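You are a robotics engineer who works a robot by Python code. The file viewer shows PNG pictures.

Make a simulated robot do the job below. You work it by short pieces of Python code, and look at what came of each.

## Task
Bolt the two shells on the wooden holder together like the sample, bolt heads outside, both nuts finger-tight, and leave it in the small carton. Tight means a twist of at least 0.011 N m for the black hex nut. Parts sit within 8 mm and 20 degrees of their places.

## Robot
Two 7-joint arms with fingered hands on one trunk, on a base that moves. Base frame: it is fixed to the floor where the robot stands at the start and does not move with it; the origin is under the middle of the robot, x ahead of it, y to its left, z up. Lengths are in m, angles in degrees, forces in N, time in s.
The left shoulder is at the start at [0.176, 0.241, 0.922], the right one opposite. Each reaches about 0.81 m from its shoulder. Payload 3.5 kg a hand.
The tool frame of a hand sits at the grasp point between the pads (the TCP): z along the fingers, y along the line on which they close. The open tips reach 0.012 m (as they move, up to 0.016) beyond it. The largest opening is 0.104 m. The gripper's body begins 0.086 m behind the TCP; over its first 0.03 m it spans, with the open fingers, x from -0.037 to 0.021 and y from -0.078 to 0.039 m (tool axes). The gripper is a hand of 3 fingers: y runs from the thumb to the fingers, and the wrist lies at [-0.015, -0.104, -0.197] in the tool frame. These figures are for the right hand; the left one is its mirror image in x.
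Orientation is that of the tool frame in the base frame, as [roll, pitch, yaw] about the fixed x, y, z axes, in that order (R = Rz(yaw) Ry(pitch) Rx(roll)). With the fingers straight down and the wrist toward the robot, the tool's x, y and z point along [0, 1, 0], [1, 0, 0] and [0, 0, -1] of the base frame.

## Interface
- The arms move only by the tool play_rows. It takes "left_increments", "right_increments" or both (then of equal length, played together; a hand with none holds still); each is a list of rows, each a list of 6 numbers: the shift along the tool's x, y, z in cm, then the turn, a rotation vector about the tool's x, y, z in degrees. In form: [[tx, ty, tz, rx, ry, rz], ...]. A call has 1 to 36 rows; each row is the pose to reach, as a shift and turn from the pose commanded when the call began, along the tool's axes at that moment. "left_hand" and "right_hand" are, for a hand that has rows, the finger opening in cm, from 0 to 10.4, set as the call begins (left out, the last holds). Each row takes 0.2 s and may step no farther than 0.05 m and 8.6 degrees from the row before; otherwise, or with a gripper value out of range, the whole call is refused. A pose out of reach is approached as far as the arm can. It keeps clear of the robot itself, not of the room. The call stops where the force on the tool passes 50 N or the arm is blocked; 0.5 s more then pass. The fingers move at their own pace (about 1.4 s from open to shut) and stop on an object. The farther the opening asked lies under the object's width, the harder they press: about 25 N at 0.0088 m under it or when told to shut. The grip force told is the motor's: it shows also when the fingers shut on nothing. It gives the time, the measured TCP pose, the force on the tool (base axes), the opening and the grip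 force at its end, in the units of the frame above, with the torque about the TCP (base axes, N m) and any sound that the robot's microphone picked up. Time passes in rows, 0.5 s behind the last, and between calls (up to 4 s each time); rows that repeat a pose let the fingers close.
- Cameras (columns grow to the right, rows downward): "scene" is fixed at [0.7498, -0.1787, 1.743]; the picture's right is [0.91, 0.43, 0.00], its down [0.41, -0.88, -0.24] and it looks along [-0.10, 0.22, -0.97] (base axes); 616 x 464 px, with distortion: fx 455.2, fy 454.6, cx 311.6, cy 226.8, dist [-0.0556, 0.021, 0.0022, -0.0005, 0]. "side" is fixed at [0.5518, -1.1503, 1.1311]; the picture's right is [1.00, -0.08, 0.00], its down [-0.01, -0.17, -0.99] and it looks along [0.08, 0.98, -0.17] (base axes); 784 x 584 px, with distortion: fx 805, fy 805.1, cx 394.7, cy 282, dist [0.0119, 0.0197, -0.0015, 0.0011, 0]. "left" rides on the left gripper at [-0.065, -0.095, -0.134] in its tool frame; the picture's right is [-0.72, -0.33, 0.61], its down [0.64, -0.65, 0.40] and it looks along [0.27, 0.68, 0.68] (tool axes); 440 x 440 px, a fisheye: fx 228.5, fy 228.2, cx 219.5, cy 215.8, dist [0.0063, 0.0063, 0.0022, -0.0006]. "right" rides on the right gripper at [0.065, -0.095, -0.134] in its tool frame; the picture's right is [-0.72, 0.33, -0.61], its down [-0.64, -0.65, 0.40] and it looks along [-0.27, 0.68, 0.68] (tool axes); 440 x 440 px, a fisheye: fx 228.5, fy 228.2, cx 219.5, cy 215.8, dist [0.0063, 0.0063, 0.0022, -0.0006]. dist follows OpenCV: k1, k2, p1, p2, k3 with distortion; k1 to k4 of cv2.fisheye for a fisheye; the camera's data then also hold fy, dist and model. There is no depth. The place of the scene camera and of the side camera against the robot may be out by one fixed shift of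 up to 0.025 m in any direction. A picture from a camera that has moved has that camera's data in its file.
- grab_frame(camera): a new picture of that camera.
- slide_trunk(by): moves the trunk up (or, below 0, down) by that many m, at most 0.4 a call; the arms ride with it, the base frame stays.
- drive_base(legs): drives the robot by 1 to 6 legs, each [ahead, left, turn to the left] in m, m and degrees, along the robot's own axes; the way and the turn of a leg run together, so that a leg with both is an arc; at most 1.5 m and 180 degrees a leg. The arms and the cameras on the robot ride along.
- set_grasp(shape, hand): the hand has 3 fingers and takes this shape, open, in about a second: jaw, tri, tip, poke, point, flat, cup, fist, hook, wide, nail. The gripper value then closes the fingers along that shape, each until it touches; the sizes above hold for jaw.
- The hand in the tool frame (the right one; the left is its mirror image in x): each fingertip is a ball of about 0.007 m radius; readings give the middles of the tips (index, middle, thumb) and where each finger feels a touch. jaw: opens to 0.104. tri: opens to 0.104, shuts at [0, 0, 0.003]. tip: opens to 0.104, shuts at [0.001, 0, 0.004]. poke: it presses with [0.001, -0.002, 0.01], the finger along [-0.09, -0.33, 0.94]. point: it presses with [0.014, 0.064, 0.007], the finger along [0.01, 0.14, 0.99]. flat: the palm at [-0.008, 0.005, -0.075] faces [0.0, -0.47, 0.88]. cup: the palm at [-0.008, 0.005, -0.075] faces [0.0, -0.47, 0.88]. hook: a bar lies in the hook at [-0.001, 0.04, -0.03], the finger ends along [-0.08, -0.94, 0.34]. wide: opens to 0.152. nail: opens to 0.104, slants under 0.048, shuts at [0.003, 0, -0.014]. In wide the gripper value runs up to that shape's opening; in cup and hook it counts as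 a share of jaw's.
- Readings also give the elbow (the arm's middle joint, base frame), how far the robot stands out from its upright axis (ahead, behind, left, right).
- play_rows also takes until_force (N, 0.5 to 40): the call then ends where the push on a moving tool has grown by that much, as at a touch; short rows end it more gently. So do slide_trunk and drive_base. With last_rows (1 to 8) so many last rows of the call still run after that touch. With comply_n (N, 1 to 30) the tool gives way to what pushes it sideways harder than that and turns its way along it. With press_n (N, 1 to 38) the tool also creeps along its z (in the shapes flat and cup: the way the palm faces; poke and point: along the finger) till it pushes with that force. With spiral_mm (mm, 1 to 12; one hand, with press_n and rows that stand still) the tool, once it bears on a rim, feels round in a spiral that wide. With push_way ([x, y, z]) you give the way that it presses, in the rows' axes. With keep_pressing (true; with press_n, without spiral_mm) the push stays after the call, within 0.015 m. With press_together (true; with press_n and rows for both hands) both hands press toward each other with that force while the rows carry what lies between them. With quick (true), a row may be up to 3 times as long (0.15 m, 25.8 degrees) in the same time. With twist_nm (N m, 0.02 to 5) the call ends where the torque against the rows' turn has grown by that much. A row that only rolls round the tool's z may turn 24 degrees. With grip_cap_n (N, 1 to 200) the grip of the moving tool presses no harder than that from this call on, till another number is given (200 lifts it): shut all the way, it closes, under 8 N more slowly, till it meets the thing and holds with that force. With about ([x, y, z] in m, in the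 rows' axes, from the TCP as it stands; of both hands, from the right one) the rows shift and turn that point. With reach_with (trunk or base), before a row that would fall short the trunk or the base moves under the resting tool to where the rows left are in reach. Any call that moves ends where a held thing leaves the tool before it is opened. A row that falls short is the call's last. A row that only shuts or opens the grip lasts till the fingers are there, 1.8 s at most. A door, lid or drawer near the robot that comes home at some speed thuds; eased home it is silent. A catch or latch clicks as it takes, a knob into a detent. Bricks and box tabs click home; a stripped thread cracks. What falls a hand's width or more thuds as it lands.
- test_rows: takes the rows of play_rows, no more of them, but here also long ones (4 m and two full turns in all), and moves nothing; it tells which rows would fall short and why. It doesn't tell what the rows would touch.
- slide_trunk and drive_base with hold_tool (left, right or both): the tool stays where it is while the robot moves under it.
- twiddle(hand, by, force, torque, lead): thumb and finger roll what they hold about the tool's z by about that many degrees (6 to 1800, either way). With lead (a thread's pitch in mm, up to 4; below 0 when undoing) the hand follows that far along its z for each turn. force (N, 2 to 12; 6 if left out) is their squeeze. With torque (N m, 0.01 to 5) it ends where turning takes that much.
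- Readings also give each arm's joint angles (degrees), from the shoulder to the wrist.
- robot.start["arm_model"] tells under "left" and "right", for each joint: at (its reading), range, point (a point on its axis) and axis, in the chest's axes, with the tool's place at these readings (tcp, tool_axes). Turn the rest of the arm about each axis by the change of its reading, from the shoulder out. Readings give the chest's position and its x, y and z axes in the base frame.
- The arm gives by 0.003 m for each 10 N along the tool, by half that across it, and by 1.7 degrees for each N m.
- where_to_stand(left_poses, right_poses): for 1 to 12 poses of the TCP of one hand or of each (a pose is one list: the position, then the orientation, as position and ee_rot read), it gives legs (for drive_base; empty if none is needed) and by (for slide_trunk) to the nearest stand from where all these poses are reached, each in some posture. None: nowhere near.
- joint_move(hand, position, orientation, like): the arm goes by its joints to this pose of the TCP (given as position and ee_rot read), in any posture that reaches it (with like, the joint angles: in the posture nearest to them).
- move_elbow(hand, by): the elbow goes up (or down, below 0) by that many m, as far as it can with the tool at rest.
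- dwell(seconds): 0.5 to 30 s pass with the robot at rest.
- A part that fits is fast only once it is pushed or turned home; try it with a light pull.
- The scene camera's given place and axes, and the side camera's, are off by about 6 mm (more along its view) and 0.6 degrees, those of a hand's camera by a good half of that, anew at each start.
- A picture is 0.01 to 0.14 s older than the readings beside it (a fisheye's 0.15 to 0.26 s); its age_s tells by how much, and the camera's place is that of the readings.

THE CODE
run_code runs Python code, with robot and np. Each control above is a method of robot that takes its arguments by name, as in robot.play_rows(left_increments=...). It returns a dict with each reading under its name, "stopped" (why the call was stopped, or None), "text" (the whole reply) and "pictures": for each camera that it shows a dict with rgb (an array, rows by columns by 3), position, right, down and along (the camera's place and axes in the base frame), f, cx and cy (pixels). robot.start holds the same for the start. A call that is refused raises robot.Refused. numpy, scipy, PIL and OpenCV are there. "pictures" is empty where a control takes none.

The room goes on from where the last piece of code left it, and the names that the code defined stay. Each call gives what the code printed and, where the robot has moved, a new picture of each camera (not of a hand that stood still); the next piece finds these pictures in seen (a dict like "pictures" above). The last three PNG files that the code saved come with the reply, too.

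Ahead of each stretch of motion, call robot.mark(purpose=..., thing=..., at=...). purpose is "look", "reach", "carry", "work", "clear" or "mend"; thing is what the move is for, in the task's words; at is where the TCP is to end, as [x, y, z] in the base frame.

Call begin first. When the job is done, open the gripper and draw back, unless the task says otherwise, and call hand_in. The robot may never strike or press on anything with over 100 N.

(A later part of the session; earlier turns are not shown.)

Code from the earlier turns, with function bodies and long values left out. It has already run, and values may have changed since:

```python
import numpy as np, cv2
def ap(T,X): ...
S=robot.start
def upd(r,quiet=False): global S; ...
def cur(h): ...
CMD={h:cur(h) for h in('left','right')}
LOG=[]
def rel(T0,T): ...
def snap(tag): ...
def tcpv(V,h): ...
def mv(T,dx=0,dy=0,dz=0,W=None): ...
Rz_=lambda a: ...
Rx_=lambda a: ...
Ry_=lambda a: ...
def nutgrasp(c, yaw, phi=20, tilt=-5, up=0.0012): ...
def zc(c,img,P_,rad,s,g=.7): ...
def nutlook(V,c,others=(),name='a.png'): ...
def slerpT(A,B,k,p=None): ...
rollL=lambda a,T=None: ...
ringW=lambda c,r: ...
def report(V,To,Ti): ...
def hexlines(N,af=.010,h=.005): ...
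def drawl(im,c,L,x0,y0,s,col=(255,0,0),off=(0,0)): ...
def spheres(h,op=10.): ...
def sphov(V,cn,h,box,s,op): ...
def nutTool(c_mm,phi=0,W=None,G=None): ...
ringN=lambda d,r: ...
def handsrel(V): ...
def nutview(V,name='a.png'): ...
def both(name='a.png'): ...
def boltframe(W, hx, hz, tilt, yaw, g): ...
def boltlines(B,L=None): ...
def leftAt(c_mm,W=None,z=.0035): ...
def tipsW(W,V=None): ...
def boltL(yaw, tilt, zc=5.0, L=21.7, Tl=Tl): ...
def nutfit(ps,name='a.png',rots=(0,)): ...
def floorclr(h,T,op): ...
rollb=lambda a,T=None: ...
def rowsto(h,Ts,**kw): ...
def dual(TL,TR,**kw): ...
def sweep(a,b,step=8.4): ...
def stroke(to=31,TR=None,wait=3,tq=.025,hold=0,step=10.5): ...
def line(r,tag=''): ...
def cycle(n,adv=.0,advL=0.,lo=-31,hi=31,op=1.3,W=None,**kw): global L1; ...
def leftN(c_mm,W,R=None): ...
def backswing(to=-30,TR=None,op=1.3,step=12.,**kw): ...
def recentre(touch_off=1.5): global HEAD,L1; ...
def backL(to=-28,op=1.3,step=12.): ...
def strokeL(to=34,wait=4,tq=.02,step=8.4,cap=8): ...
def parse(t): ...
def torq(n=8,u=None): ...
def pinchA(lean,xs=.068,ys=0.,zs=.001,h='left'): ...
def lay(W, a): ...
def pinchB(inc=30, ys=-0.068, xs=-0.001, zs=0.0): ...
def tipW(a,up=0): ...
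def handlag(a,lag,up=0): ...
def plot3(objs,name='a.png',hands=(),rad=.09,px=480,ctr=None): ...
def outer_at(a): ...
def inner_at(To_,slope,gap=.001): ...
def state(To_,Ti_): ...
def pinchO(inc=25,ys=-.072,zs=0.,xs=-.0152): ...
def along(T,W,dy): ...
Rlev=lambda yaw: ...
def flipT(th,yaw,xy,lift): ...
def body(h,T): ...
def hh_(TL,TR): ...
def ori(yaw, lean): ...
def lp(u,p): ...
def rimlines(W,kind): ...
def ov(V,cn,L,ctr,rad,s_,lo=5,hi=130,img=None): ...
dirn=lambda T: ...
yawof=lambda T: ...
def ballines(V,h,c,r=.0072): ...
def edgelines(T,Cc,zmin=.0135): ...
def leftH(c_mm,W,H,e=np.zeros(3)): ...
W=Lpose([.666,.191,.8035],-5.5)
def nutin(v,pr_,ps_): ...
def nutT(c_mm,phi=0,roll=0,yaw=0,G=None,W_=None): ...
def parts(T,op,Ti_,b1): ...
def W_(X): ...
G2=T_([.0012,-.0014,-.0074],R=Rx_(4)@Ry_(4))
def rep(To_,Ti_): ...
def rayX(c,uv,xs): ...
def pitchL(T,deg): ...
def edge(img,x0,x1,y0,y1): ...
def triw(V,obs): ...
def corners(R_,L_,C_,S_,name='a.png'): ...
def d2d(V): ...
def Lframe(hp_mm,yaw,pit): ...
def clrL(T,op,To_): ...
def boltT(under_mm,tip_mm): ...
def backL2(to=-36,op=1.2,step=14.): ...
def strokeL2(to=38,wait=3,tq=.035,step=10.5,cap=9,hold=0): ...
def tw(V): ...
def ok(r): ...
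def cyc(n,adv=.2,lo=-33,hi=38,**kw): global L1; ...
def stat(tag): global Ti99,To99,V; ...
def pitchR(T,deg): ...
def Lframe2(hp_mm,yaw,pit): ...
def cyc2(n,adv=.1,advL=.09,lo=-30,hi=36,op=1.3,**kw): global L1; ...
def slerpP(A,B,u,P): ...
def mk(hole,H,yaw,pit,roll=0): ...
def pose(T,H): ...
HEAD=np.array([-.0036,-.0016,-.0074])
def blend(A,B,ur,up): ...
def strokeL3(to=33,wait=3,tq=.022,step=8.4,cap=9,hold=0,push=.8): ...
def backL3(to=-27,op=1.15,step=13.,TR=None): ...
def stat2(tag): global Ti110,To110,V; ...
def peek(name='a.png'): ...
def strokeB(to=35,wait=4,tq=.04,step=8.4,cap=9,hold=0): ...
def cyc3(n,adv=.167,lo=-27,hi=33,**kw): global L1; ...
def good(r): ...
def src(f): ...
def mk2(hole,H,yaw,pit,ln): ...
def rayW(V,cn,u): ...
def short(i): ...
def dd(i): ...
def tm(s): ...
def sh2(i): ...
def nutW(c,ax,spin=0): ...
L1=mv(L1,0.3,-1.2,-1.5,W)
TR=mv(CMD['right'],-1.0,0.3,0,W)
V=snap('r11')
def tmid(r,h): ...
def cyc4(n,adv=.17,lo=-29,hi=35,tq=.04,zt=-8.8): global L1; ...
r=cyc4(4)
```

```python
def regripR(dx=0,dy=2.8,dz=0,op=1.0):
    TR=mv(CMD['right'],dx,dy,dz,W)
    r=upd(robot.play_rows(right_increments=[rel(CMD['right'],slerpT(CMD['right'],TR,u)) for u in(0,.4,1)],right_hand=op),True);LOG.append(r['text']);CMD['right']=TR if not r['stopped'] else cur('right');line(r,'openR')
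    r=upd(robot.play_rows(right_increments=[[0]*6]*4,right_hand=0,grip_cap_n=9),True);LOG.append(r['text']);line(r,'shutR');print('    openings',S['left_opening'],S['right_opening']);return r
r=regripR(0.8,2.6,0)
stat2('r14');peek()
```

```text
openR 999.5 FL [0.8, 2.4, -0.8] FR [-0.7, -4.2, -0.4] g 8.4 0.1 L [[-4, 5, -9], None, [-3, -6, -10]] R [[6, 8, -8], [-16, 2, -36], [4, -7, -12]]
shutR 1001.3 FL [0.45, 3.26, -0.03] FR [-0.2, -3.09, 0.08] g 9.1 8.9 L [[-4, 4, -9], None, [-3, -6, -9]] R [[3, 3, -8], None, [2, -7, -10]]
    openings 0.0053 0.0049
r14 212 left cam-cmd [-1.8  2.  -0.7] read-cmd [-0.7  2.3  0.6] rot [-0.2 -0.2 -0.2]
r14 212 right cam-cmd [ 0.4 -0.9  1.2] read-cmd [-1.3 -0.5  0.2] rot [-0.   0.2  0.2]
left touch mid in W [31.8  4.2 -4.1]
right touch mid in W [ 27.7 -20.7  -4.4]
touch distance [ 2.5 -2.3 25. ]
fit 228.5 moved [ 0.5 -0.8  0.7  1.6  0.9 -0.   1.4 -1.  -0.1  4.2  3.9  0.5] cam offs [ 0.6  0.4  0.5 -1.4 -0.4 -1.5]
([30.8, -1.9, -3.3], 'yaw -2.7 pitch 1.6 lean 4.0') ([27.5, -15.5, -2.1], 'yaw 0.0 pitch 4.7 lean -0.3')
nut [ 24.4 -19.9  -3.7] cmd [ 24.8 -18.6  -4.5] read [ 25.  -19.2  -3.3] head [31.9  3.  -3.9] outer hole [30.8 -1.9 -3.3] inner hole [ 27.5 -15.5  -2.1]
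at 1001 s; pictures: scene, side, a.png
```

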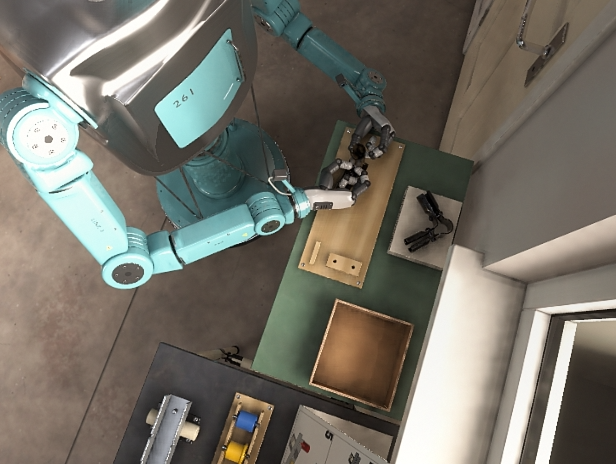

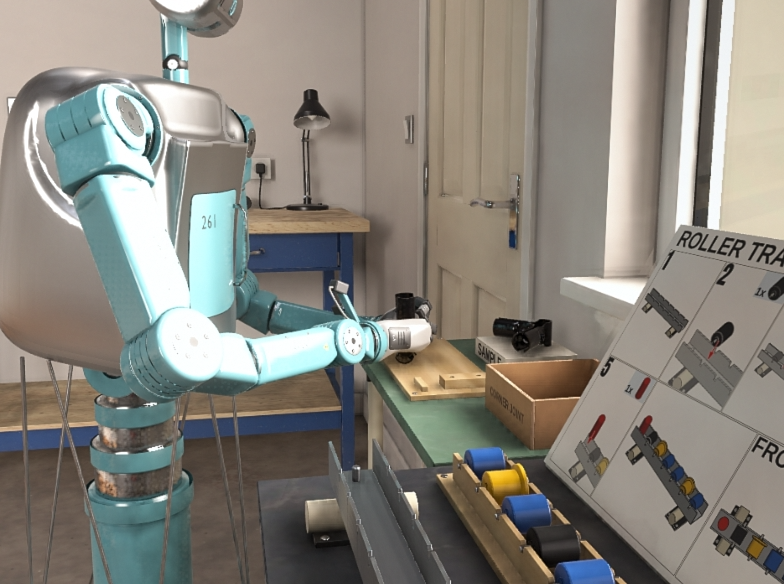

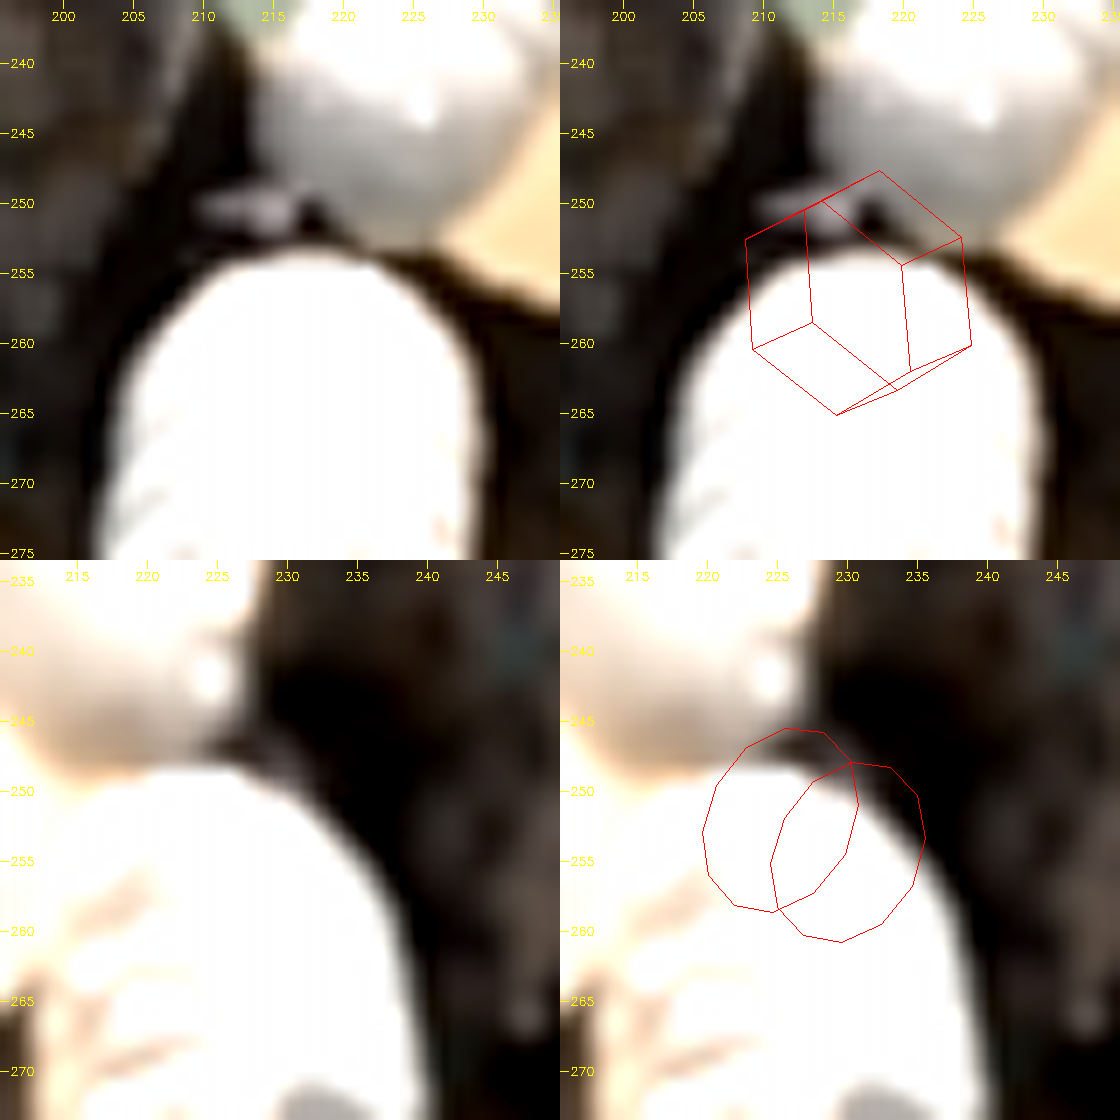

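```python
L1=mv(L1,0,0.9,0,W)
r=cyc4(4,zt=-9.3)
stat2('r15');peek()
```

```text
back 1003.9 FL [-0.5, -0.3, 0.5] FR [-0.5, -0.3, 0.3] g 0.1 3.5 L [None, None, [-8, -13, -9]] R [[2, 2, -9], None, [2, -7, -9]]
fwd 35 1007.3 FL [-0.7, 2.5, 0.3] FR [1.0, -2.3, -0.3] g 9.2 6.0 L [[-4, 4, -11], None, [-4, -6, -9]] R [[3, 4, -9], [-17, 2, -35], [2, -7, -9]]
    openings 0.0059 0.005 turn 1965
back 1009.9 FL [1.0, 1.0, -0.9] FR [-1.0, -1.0, 0.5] g 0.1 3.3 L [[-4, 6, -14], None, [-8, -14, -10]] R [[2, 3, -9], None, [2, -7, -10]]
fwd 35 1013.4 FL [-0.2, 0.3, -0.7] FR [-0.2, -0.7, 0.7] g 9.2 3.9 L [[-6, 4, -13], None, [-5, -7, -12]] R [[3, 3, -8], [-17, 1, -37], [3, -7, -8]]
    openings 0.0042 0.0038 turn 2029
left drifted [ -5.5  -1.1 -12.4]
r15 213 left cam-cmd [-2.5  0.1 -0.2] read-cmd [ 0.   0.1 -0.5] rot [-0.4 -0.3  0.1]
r15 213 right cam-cmd [-0.6 -0.8  0.6] read-cmd [-0.9 -2.1  0.2] rot [-0.   0.2  0.3]
left touch mid in W [33.6  6.3 -2. ]
right touch mid in W [ 27.6 -19.7  -3.4]
touch distance [ 4.8 -2.6 26.2]
fit 223.1 moved [ 0.9  2.   1.  -1.5 -1.1 -0.7  0.6  3.1  1.8 -4.5 -2.5  0.6] cam offs [ 1.5  0.6  0.3 -1.  -0.4 -1. ]
([32.0, -0.1, -2.6], 'yaw -4.4 pitch 2.3 lean 5.3') ([28.2, -12.5, -1.5], 'yaw -5.2 pitch 3.9 lean 2.5')
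nut [ 24.4 -19.9  -3.1] cmd [ 24.8 -18.6  -4.5] read [ 25.  -20.8  -3.9] head [32.   2.2 -4.3] outer hole [32.  -0.1 -2.6] inner hole [ 28.2 -12.5  -1.5]
at 1014 s; pictures: scene, side, a.png
```

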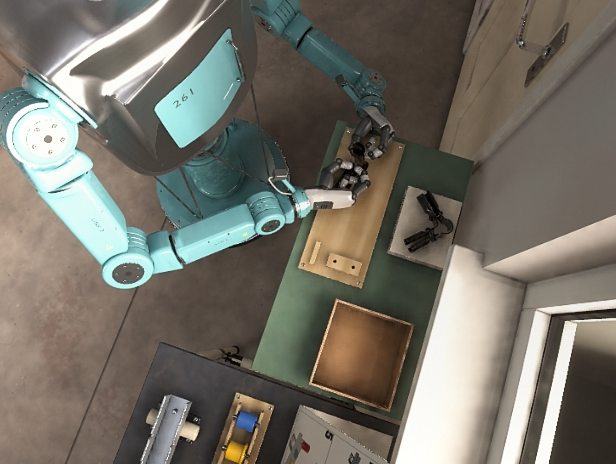

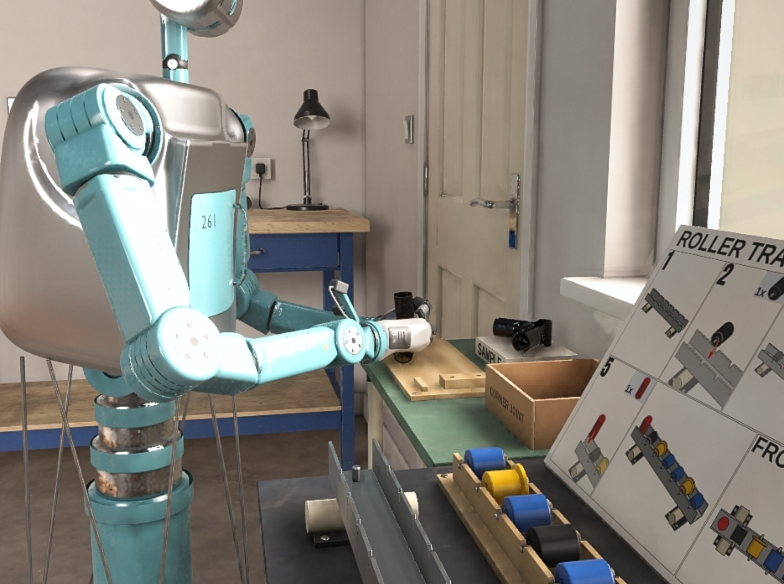

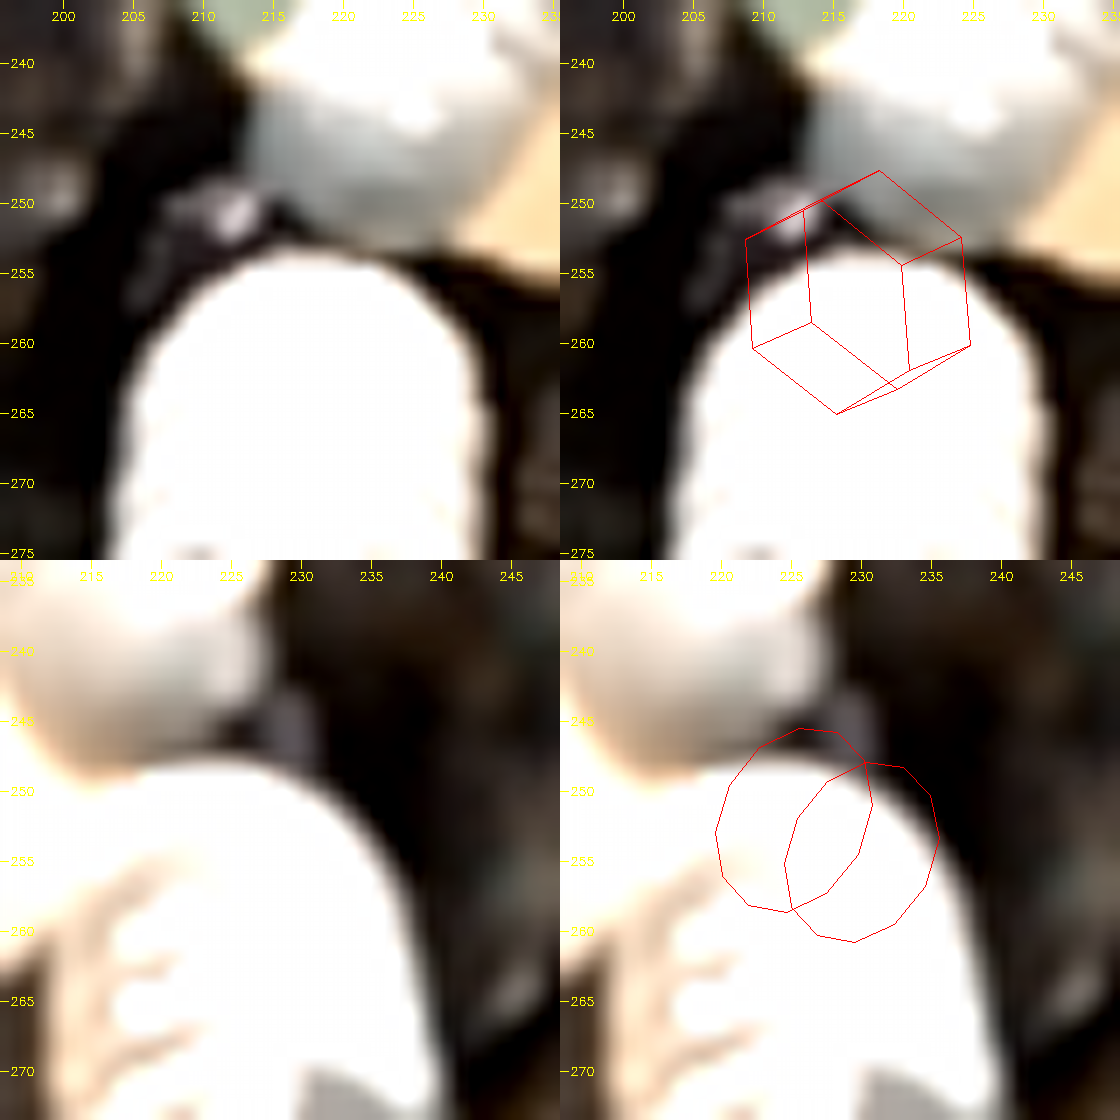

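```python
r=regripR(0.6,2.4,0.5)
L1=mv(L1,0.3,3.0,0.5,W)
r=backL3(-29)
stat2('r16');peek()
```

```text
openR 1015.0 FL [0.1, 1.9, -1.1] FR [-0.2, -3.2, 0.0] g 9.5 0.1 L [[-5, 4, -13], None, [-6, -6, -13]] R [[7, 10, -6], [-17, 0, -36], [4, -7, -11]]
shutR 1016.4 FL [0.27, 2.35, -1.22] FR [-0.26, -2.47, 1.26] g 9.5 9.1 L [[-4, 4, -12], None, [-4, -6, -13]] R [[3, 3, -9], [-17, -1, -36], [2, -8, -10]]
    openings 0.0043 0.0046
back 1019.1 FL [-1.0, -0.3, -0.7] FR [0.6, -0.1, 0.5] g 0.1 3.8 L [None, None, [-8, -13, -8]] R [[1, 3, -8], None, [2, -7, -8]]
r16 214 left cam-cmd [-0.1  1.5  0.5] read-cmd [ 0.2 -0.2 -0.5] rot [ 0.  -0.2 -0.4]
r16 214 right cam-cmd [-0.3  0.9  0.3] read-cmd [ 0.8 -0.5 -0.8] rot [0.1 0.2 0.2]
right touch mid in W [ 26.6 -15.9  -2.9]
no touch
fit 201.2 moved [-0.6  4.9  0.1  0.6 10.8 -0.7  1.1  1.4  2.4  0.8  8.5 -0.4] cam offs [ 0.7  0.1  0.5 -0.7 -0.3 -0.8]
([31.8, 4.3, -6.3], 'yaw -3.7 pitch 3.9 lean -7.0') ([29.4, -11.1, 0.2], 'yaw -4.3 pitch 5.1 lean -7.1')
nut [ 25.  -15.6  -3.1] cmd [ 25.4 -16.2  -4. ] read [ 24.6 -16.6  -4.9] head [34.9  6.7 -5.4] outer hole [31.8  4.3 -6.3] inner hole [ 29.4 -11.1   0.2]
at 1020 s; pictures: scene, right, left, side, a.png
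```

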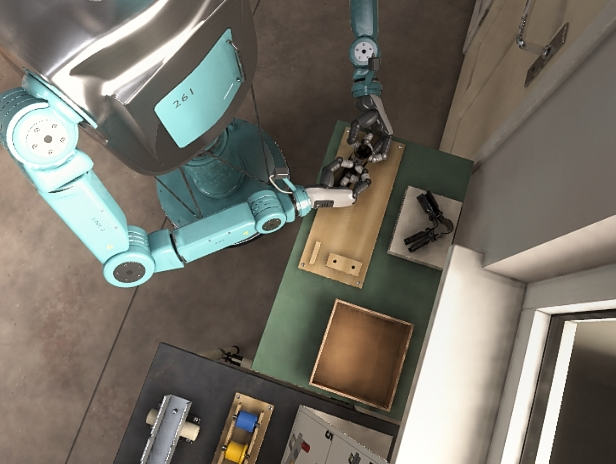

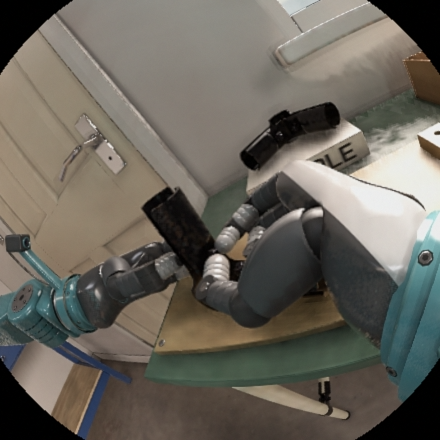

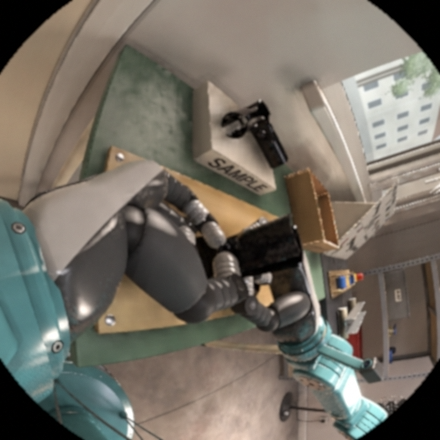

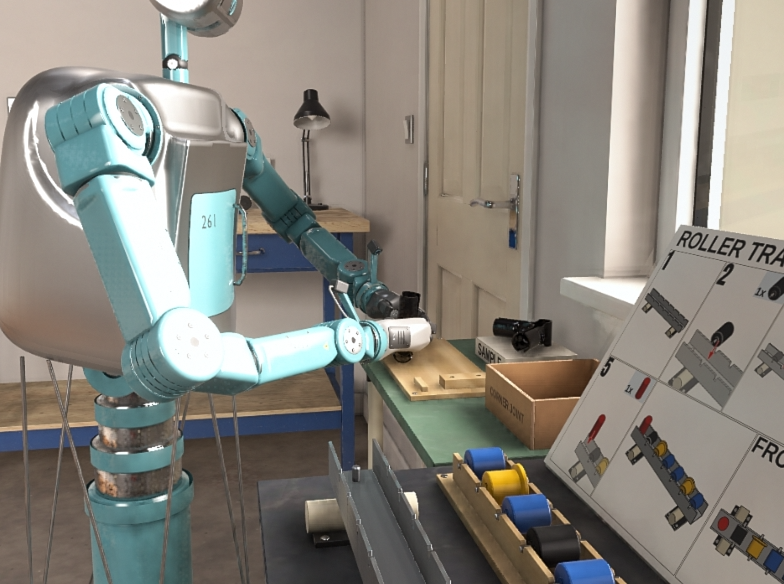

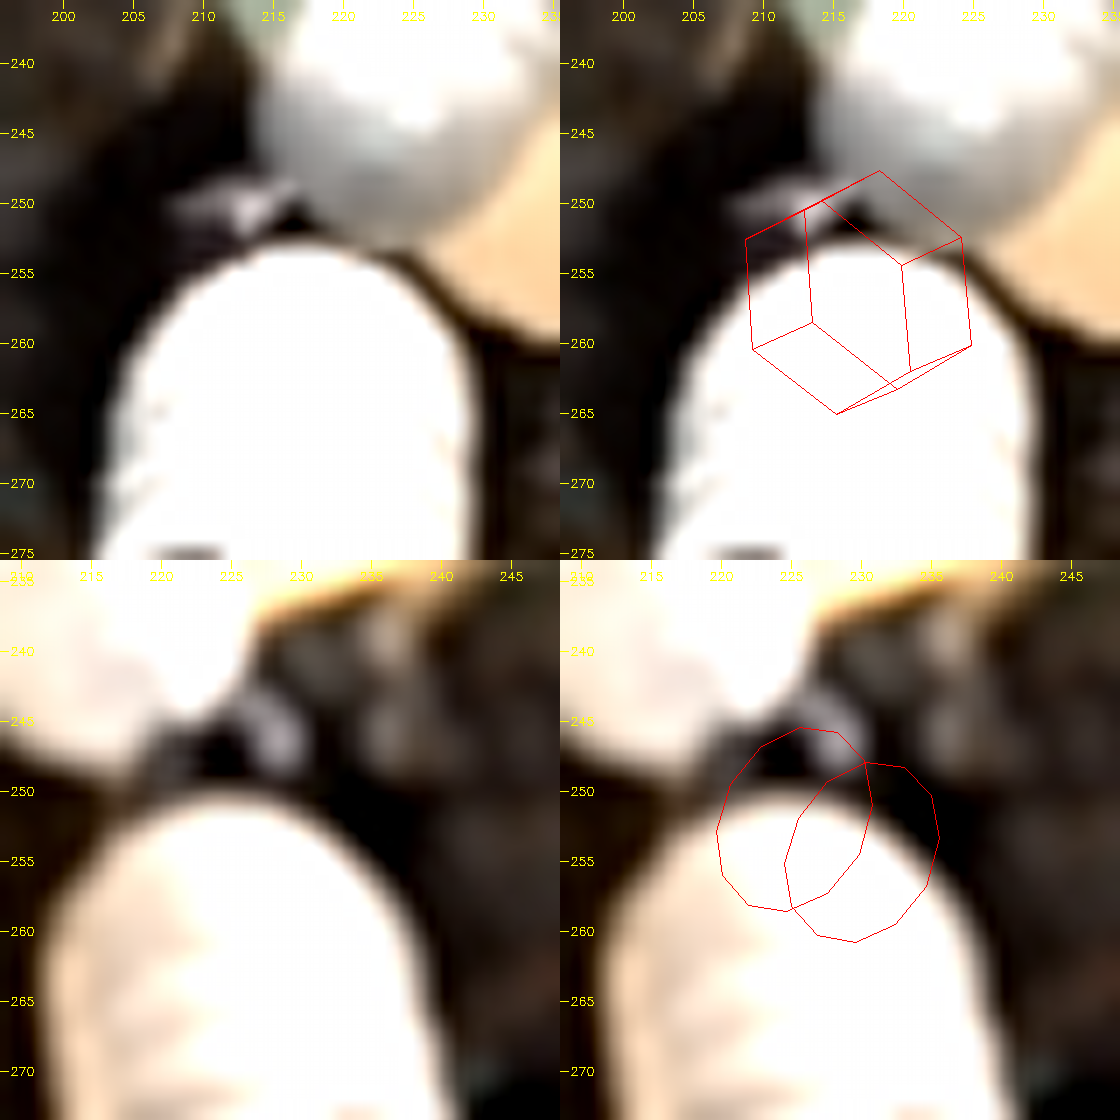

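```python
L1=mv(L1,-0.7,1.2,-0.5,W)
r=strokeL3(35,push=0,tq=.035)
stat2('r17');peek()
```

```text
fwd 35 1022.5 FL [-0.2, 3.0, -0.5] FR [0.2, -3.1, 0.4] g 9.0 4.6 L [[-4, 4, -8], None, [-4, -6, -9]] R [[3, 4, -9], None, [3, -7, -9]]
    openings 0.0047 0.0043 turn 2093
r17 215 left cam-cmd [-0.5  1.9 -0.6] read-cmd [-0.3  0.1  0.3] rot [-0.6 -0.2 -0.3]
r17 215 right cam-cmd [1.3 0.1 0.2] read-cmd [ 0.3 -1.6  0.8] rot [0.1 0.2 0.1]
left touch mid in W [32.   9.3 -4.8]
right touch mid in W [ 27.7 -17.2  -5.3]
touch distance [ 2.8 -2.4 26.7]
fit 241.1 moved [-0.6 -1.4  0.5  0.2 -6.6  1.4 -1.7  1.8 -3.   2.8 -2.  -0.4] cam offs [ 0.5  0.4  0.6 -2.  -0.3 -0.9]
([30.9, 3.6, -3.3], 'yaw -3.4 pitch 1.9 lean 0.4') ([27.7, -9.3, -1.6], 'yaw -1.2 pitch 5.6 lean -4.9')
nut [ 24.7 -16.4  -3.4] cmd [ 25.4 -16.2  -4. ] read [ 26.2 -17.7  -4.5] head [32.   8.5 -5.1] outer hole [30.9  3.6 -3.3] inner hole [27.7 -9.3 -1.6]
at 1023 s; pictures: scene, left, side, a.png
```

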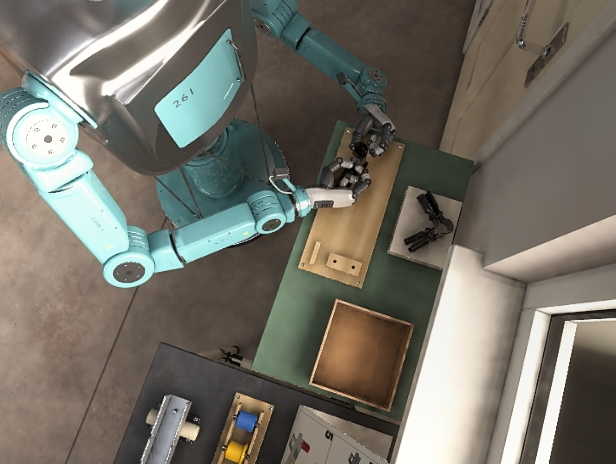

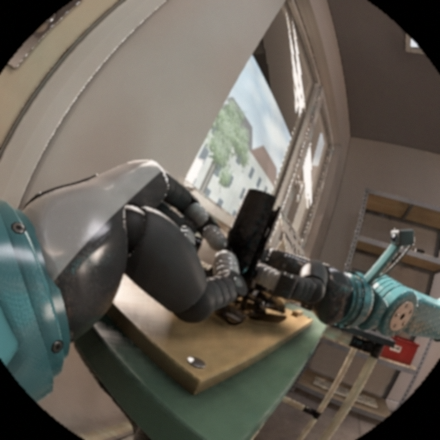

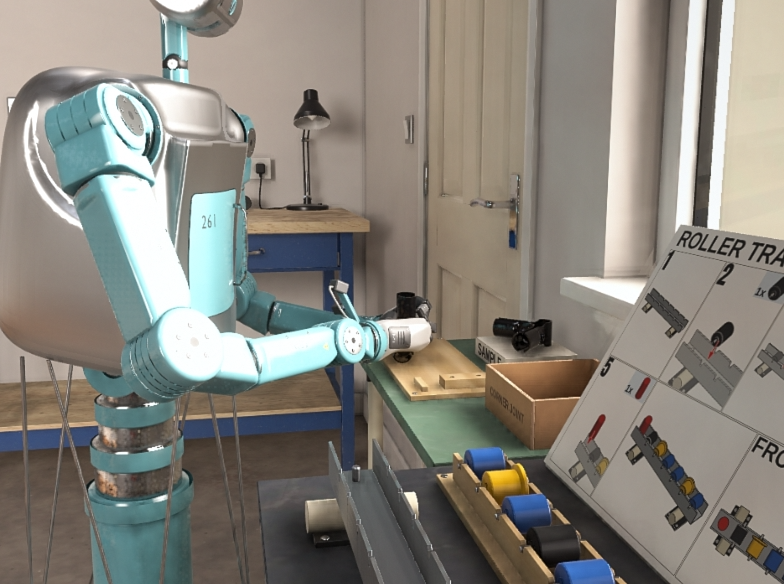

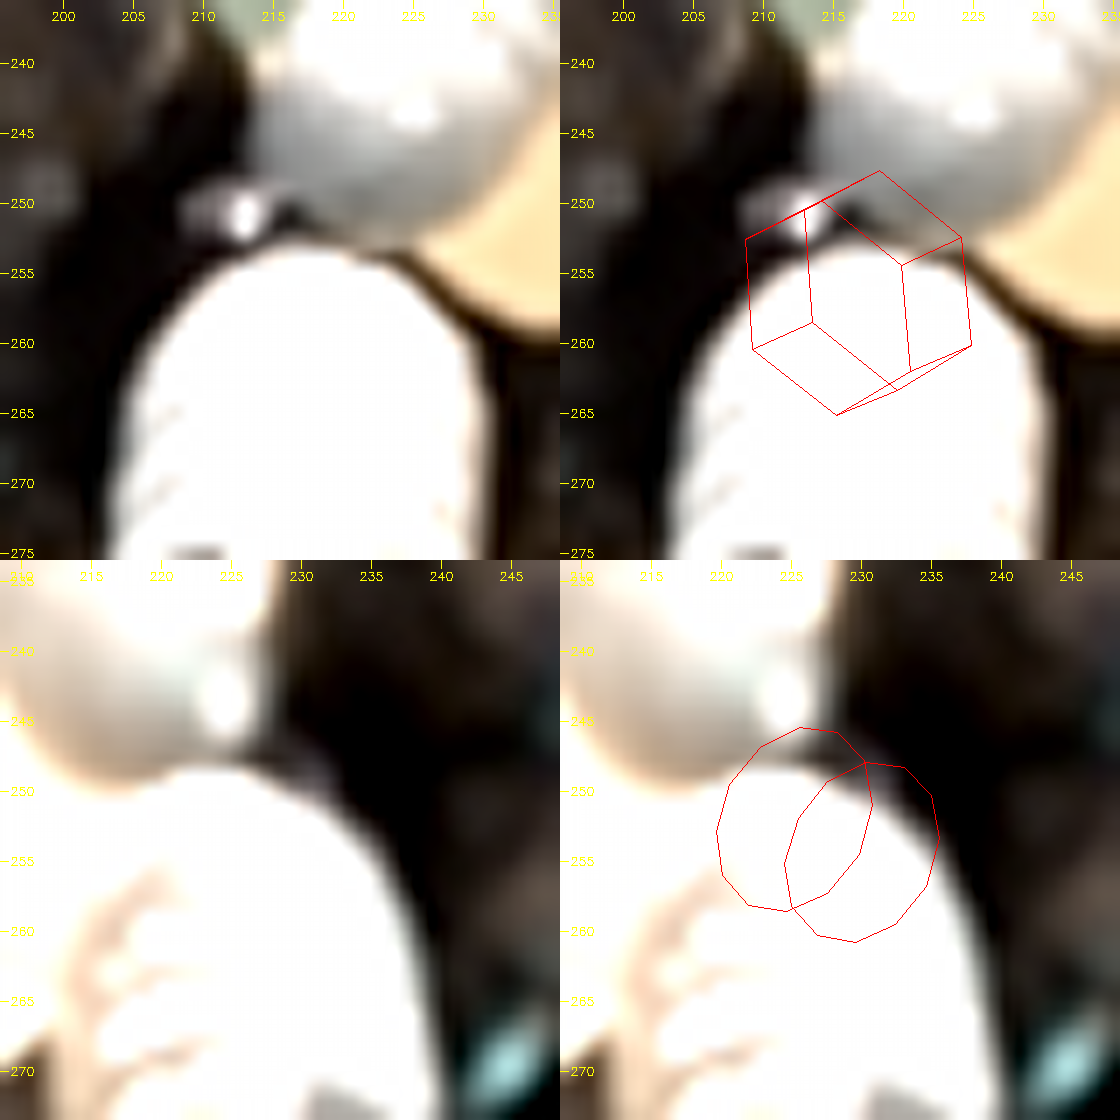

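```python
r=cyc4(4,adv=.1,tq=.035,zt=-8.5)
stat2('r18');peek()
```

```text
back 1025.1 FL [-1.1, 0.6, -1.8] FR [-0.3, -0.3, -0.6] g 0.0 3.7 L [None, None, [-7, -13, -9]] R [[3, 3, -9], None, [2, -7, -8]]
fwd 35 1028.5 FL [0.4, 1.7, -0.4] FR [-0.1, -3.3, 0.2] g 9.0 7.6 L [[-4, 4, -9], None, [-5, -6, -9]] R [[2, 3, -7], None, [2, -7, -10]]
    openings 0.0051 0.004 turn 2157
back 1030.8 FL [-0.4, 0.2, -1.0] FR [0.3, -0.1, -0.3] g 0.0 4.5 L [[-3, 6, -12], None, [-7, -14, -9]] R [[3, 3, -9], None, [2, -7, -8]]
fwd 35 1034.3 FL [-0.4, 2.4, 0.2] FR [0.0, -1.2, 0.3] g 8.9 4.5 L [[-4, 6, -10], None, [-2, -7, -8]] R [[3, 3, -8], [-18, 1, -35], [4, -6, -8]]
    openings 0.0055 0.0036 turn 2221
back 1036.7 FL [-0.4, 1.0, -0.6] FR [0.8, -1.0, 0.2] g 0.0 4.6 L [None, None, [-8, -13, -8]] R [[4, 3, -9], [-16, -4, -36], [4, -7, -7]]
fwd 35 1040.1 FL [-2.1, 1.9, -0.7] FR [0.5, -1.9, -0.2] g 8.6 5.1 L [[-4, 4, -8], None, [-3, -7, -9]] R [[3, 4, -8], [-17, 1, -35], [3, -7, -8]]
    openings 0.0061 0.003 turn 2285
right drifted [ 3.2 -1.6 -7.8]
r18 216 left cam-cmd [-0.8  1.1  0.1] read-cmd [-0.3  0.1  1.1] rot [-0.5 -0.4 -0.2]
r18 216 right cam-cmd [1.6 0.2 0.7] read-cmd [ 2.  -0.5 -0. ] rot [0.  0.2 0.1]
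left touch mid in W [31.9  8.8 -4.5]
right touch mid in W [ 28.1 -15.9  -5.4]
touch distance [ 2.8 -1.7 24.8]
fit 231.9 moved [ 0.4  0.4 -1.1 -2.9 -4.2 -0.4  0.6  0.7  0.5 -2.7 -5.3  0.5] cam offs [ 0.8  0.6  0.5 -0.8 -0.6 -1.3]
([31.4, 3.8, -4.1], 'yaw -6.7 pitch 1.9 lean 5.3') ([28.2, -8.6, -1.4], 'yaw -4.3 pitch 4.7 lean 1.2')
nut [ 24.8 -16.6  -4.9] cmd [ 25.4 -16.2  -4. ] read [ 25.4 -16.5  -6.1] head [32.3  8.  -5.2] outer hole [31.4  3.8 -4.1] inner hole [28.2 -8.6 -1.4]
at 1040 s; pictures: scene, side, a.png
```

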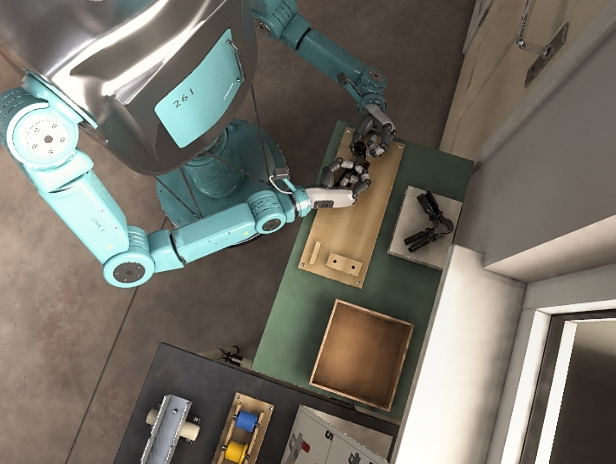

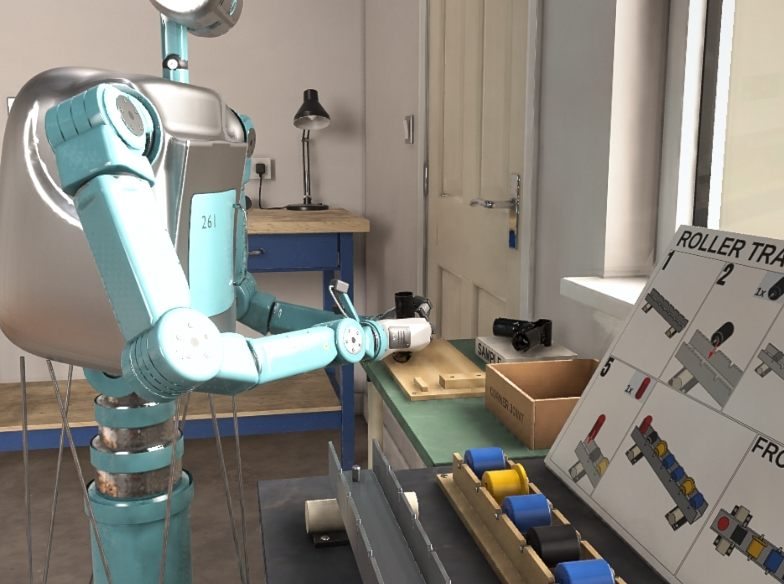

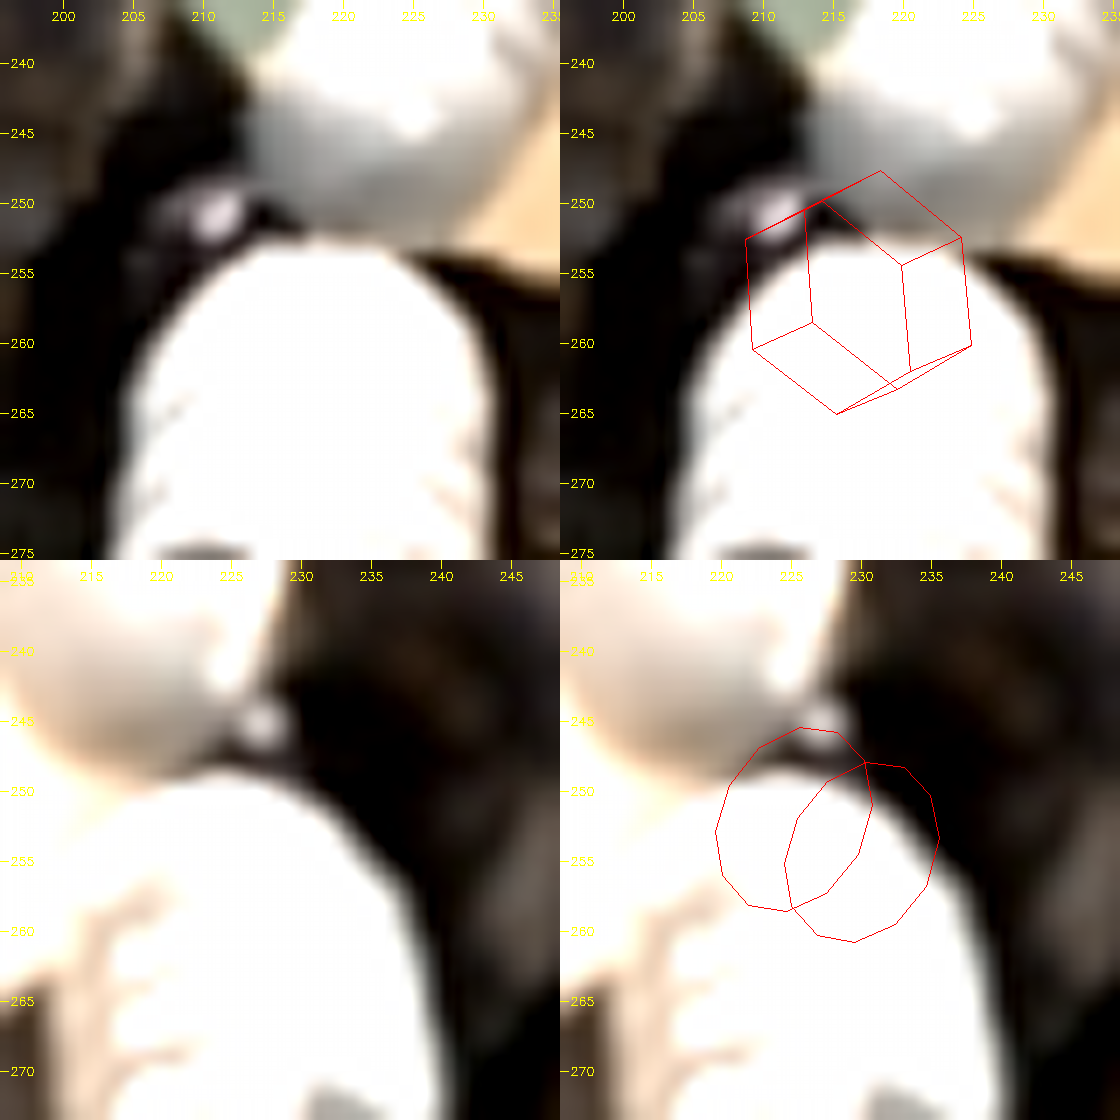

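```python
r=regripR(0.6,1.7,0.8,op=1.2)
stat2('r19');peek()
```

```text
openR 1041.8 FL [0.0, 0.7, -1.2] FR [0.3, -1.2, 0.2] g 4.0 0.1 L [[-3, 4, -9], None, [-3, -6, -9]] R [[6, 10, -6], [-18, 1, -36], None]
shutR 1043.5 FL [0.01, 1.76, -1.23] FR [0.14, -1.74, 1.32] g 8.8 9.0 L [[-4, 5, -9], None, [-3, -6, -8]] R [[1, 3, -7], [-17, -3, -37], [1, -7, -8]]
    openings 0.006 0.0038
r19 217 left cam-cmd [-0.1  1.9 -0.4] read-cmd [-0.2  0.5  0.8] rot [-0.5 -0.3 -0.3]
r19 217 right cam-cmd [ 0.7 -0.5  1. ] read-cmd [ 0.3 -1.3 -0.2] rot [0.1 0.3 0.2]
left touch mid in W [31.9  8.9 -6.1]
right touch mid in W [ 26.8 -14.9  -3.4]
touch distance [ 1.8 -5.4 23.8]
fit 225.1 moved [-0.2  0.3 -0.1 -0.3  0.5  0.1 -0.7  1.   0.8  1.9  3.1  0.1] cam offs [ 0.6  0.6  0.7 -0.8 -0.6 -1.7]
([31.3, 4.1, -4.6], 'yaw -7.0 pitch 1.9 lean 4.7') ([27.6, -7.4, -0.4], 'yaw -2.1 pitch 4.7 lean -2.5')
nut [ 25.2 -15.6  -3.2] cmd [ 26.  -14.5  -3.2] read [ 25.8 -15.8  -3.7] head [32.1  8.8 -5.7] outer hole [31.3  4.1 -4.6] inner hole [27.6 -7.4 -0.4]
at 1044 s; pictures: scene, side, a.png
```

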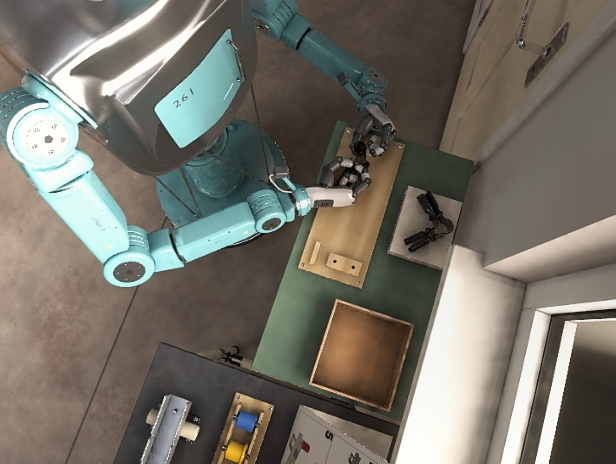

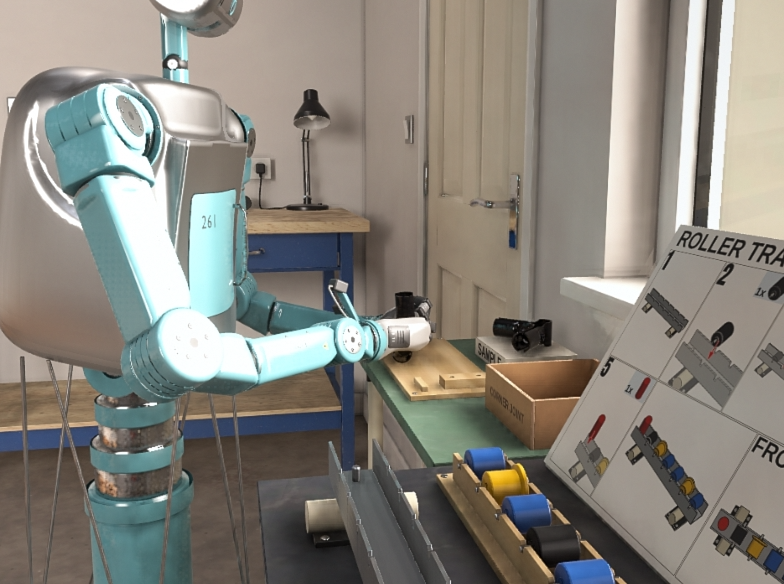

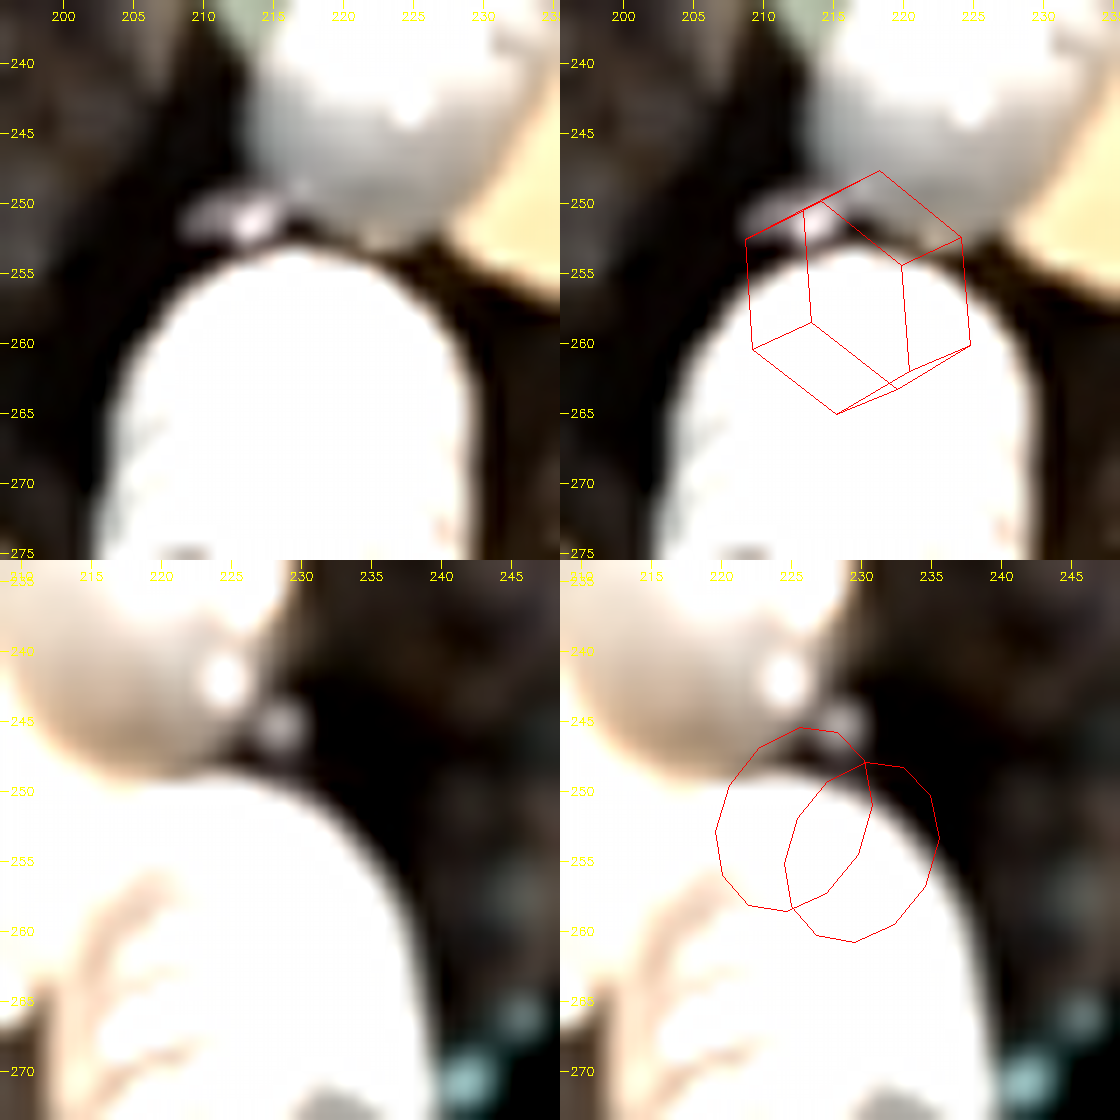

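```python
L1=mv(L1,0,0.3,0.5,W)
r=cyc4(3,adv=.1,tq=.035,zt=-8.5)
stat2('r20');peek()
```

```text
back 1046.1 FL [0.1, 1.7, -1.2] FR [1.0, -1.8, 0.9] g 0.1 4.2 L [None, None, [-8, -14, -8]] R [[2, 3, -7], [-17, 0, -36], [1, -6, -8]]
fwd 35 1049.6 FL [-0.4, 2.6, 0.9] FR [0.7, -3.1, -0.2] g 9.2 8.8 L [[-4, 5, -10], None, [-4, -6, -10]] R [[2, 4, -8], None, [3, -7, -9]]
    openings 0.0057 0.0049 turn 2349
back 1052.0 FL [-0.9, 1.0, -1.1] FR [1.1, -0.1, -0.8] g 0.1 4.1 L [None, None, [-8, -14, -10]] R [[2, 3, -8], [-17, 1, -35], [2, -6, -8]]
fwd 35 1055.3 FL [-0.4, 1.5, -0.9] FR [-0.8, -1.9, -0.1] g 4.0 4.6 L [[-4, 4, -11], None, [-4, -6, -10]] R [[2, 3, -8], [-16, 3, -34], [2, -7, -8]]
    openings 0.0061 0.0046 turn 2413
back 1057.9 FL [-1.9, 0.3, -0.7] FR [0.5, -1.9, -0.3] g 0.1 3.8 L [None, None, [-8, -14, -10]] R [[2, 3, -7], [-16, 1, -35], [0, -7, -7]]
fwd 35 1061.3 FL [0.0, 1.7, -0.5] FR [-0.6, -1.8, 1.0] g 9.0 5.4 L [[-5, 3, -9], None, [-4, -6, -8]] R [[2, 3, -8], None, [2, -6, -8]]
    openings 0.005 0.0042 turn 2477
r20 218 left cam-cmd [-1.3  0.6 -1.1] read-cmd [-1.3  0.2 -0.7] rot [-0.5 -0.1  0.3]
r20 218 right cam-cmd [ 0.6 -0.3  1.2] read-cmd [ 0.2 -1.1  0.1] rot [0.1 0.3 0.2]
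left touch mid in W [31.2  9.1 -3.2]
right touch mid in W [ 28.2 -15.1  -3.5]
touch distance [ 1.7 -1.7 24.2]
fit 217.3 moved [ 0.7 -0.3  0.3  1.7 -2.9 -0.5  0.3 -0.3  0.2 -3.3 -7.9 -0.5] cam offs [ 1.   0.7  0.8 -1.6 -0.4 -1.9]
([31.9, 3.8, -2.5], 'yaw -5.0 pitch 2.1 lean 8.1') ([28.1, -7.8, -0.4], 'yaw -5.8 pitch 4.7 lean 6.6')
nut [ 25.4 -15.3  -2.3] cmd [ 26.  -14.5  -3.2] read [ 26.1 -15.6  -3.6] head [31.2  8.6 -4.3] outer hole [31.9  3.8 -2.5] inner hole [28.1 -7.8 -0.4]
at 1061 s; pictures: scene, side, a.png
```

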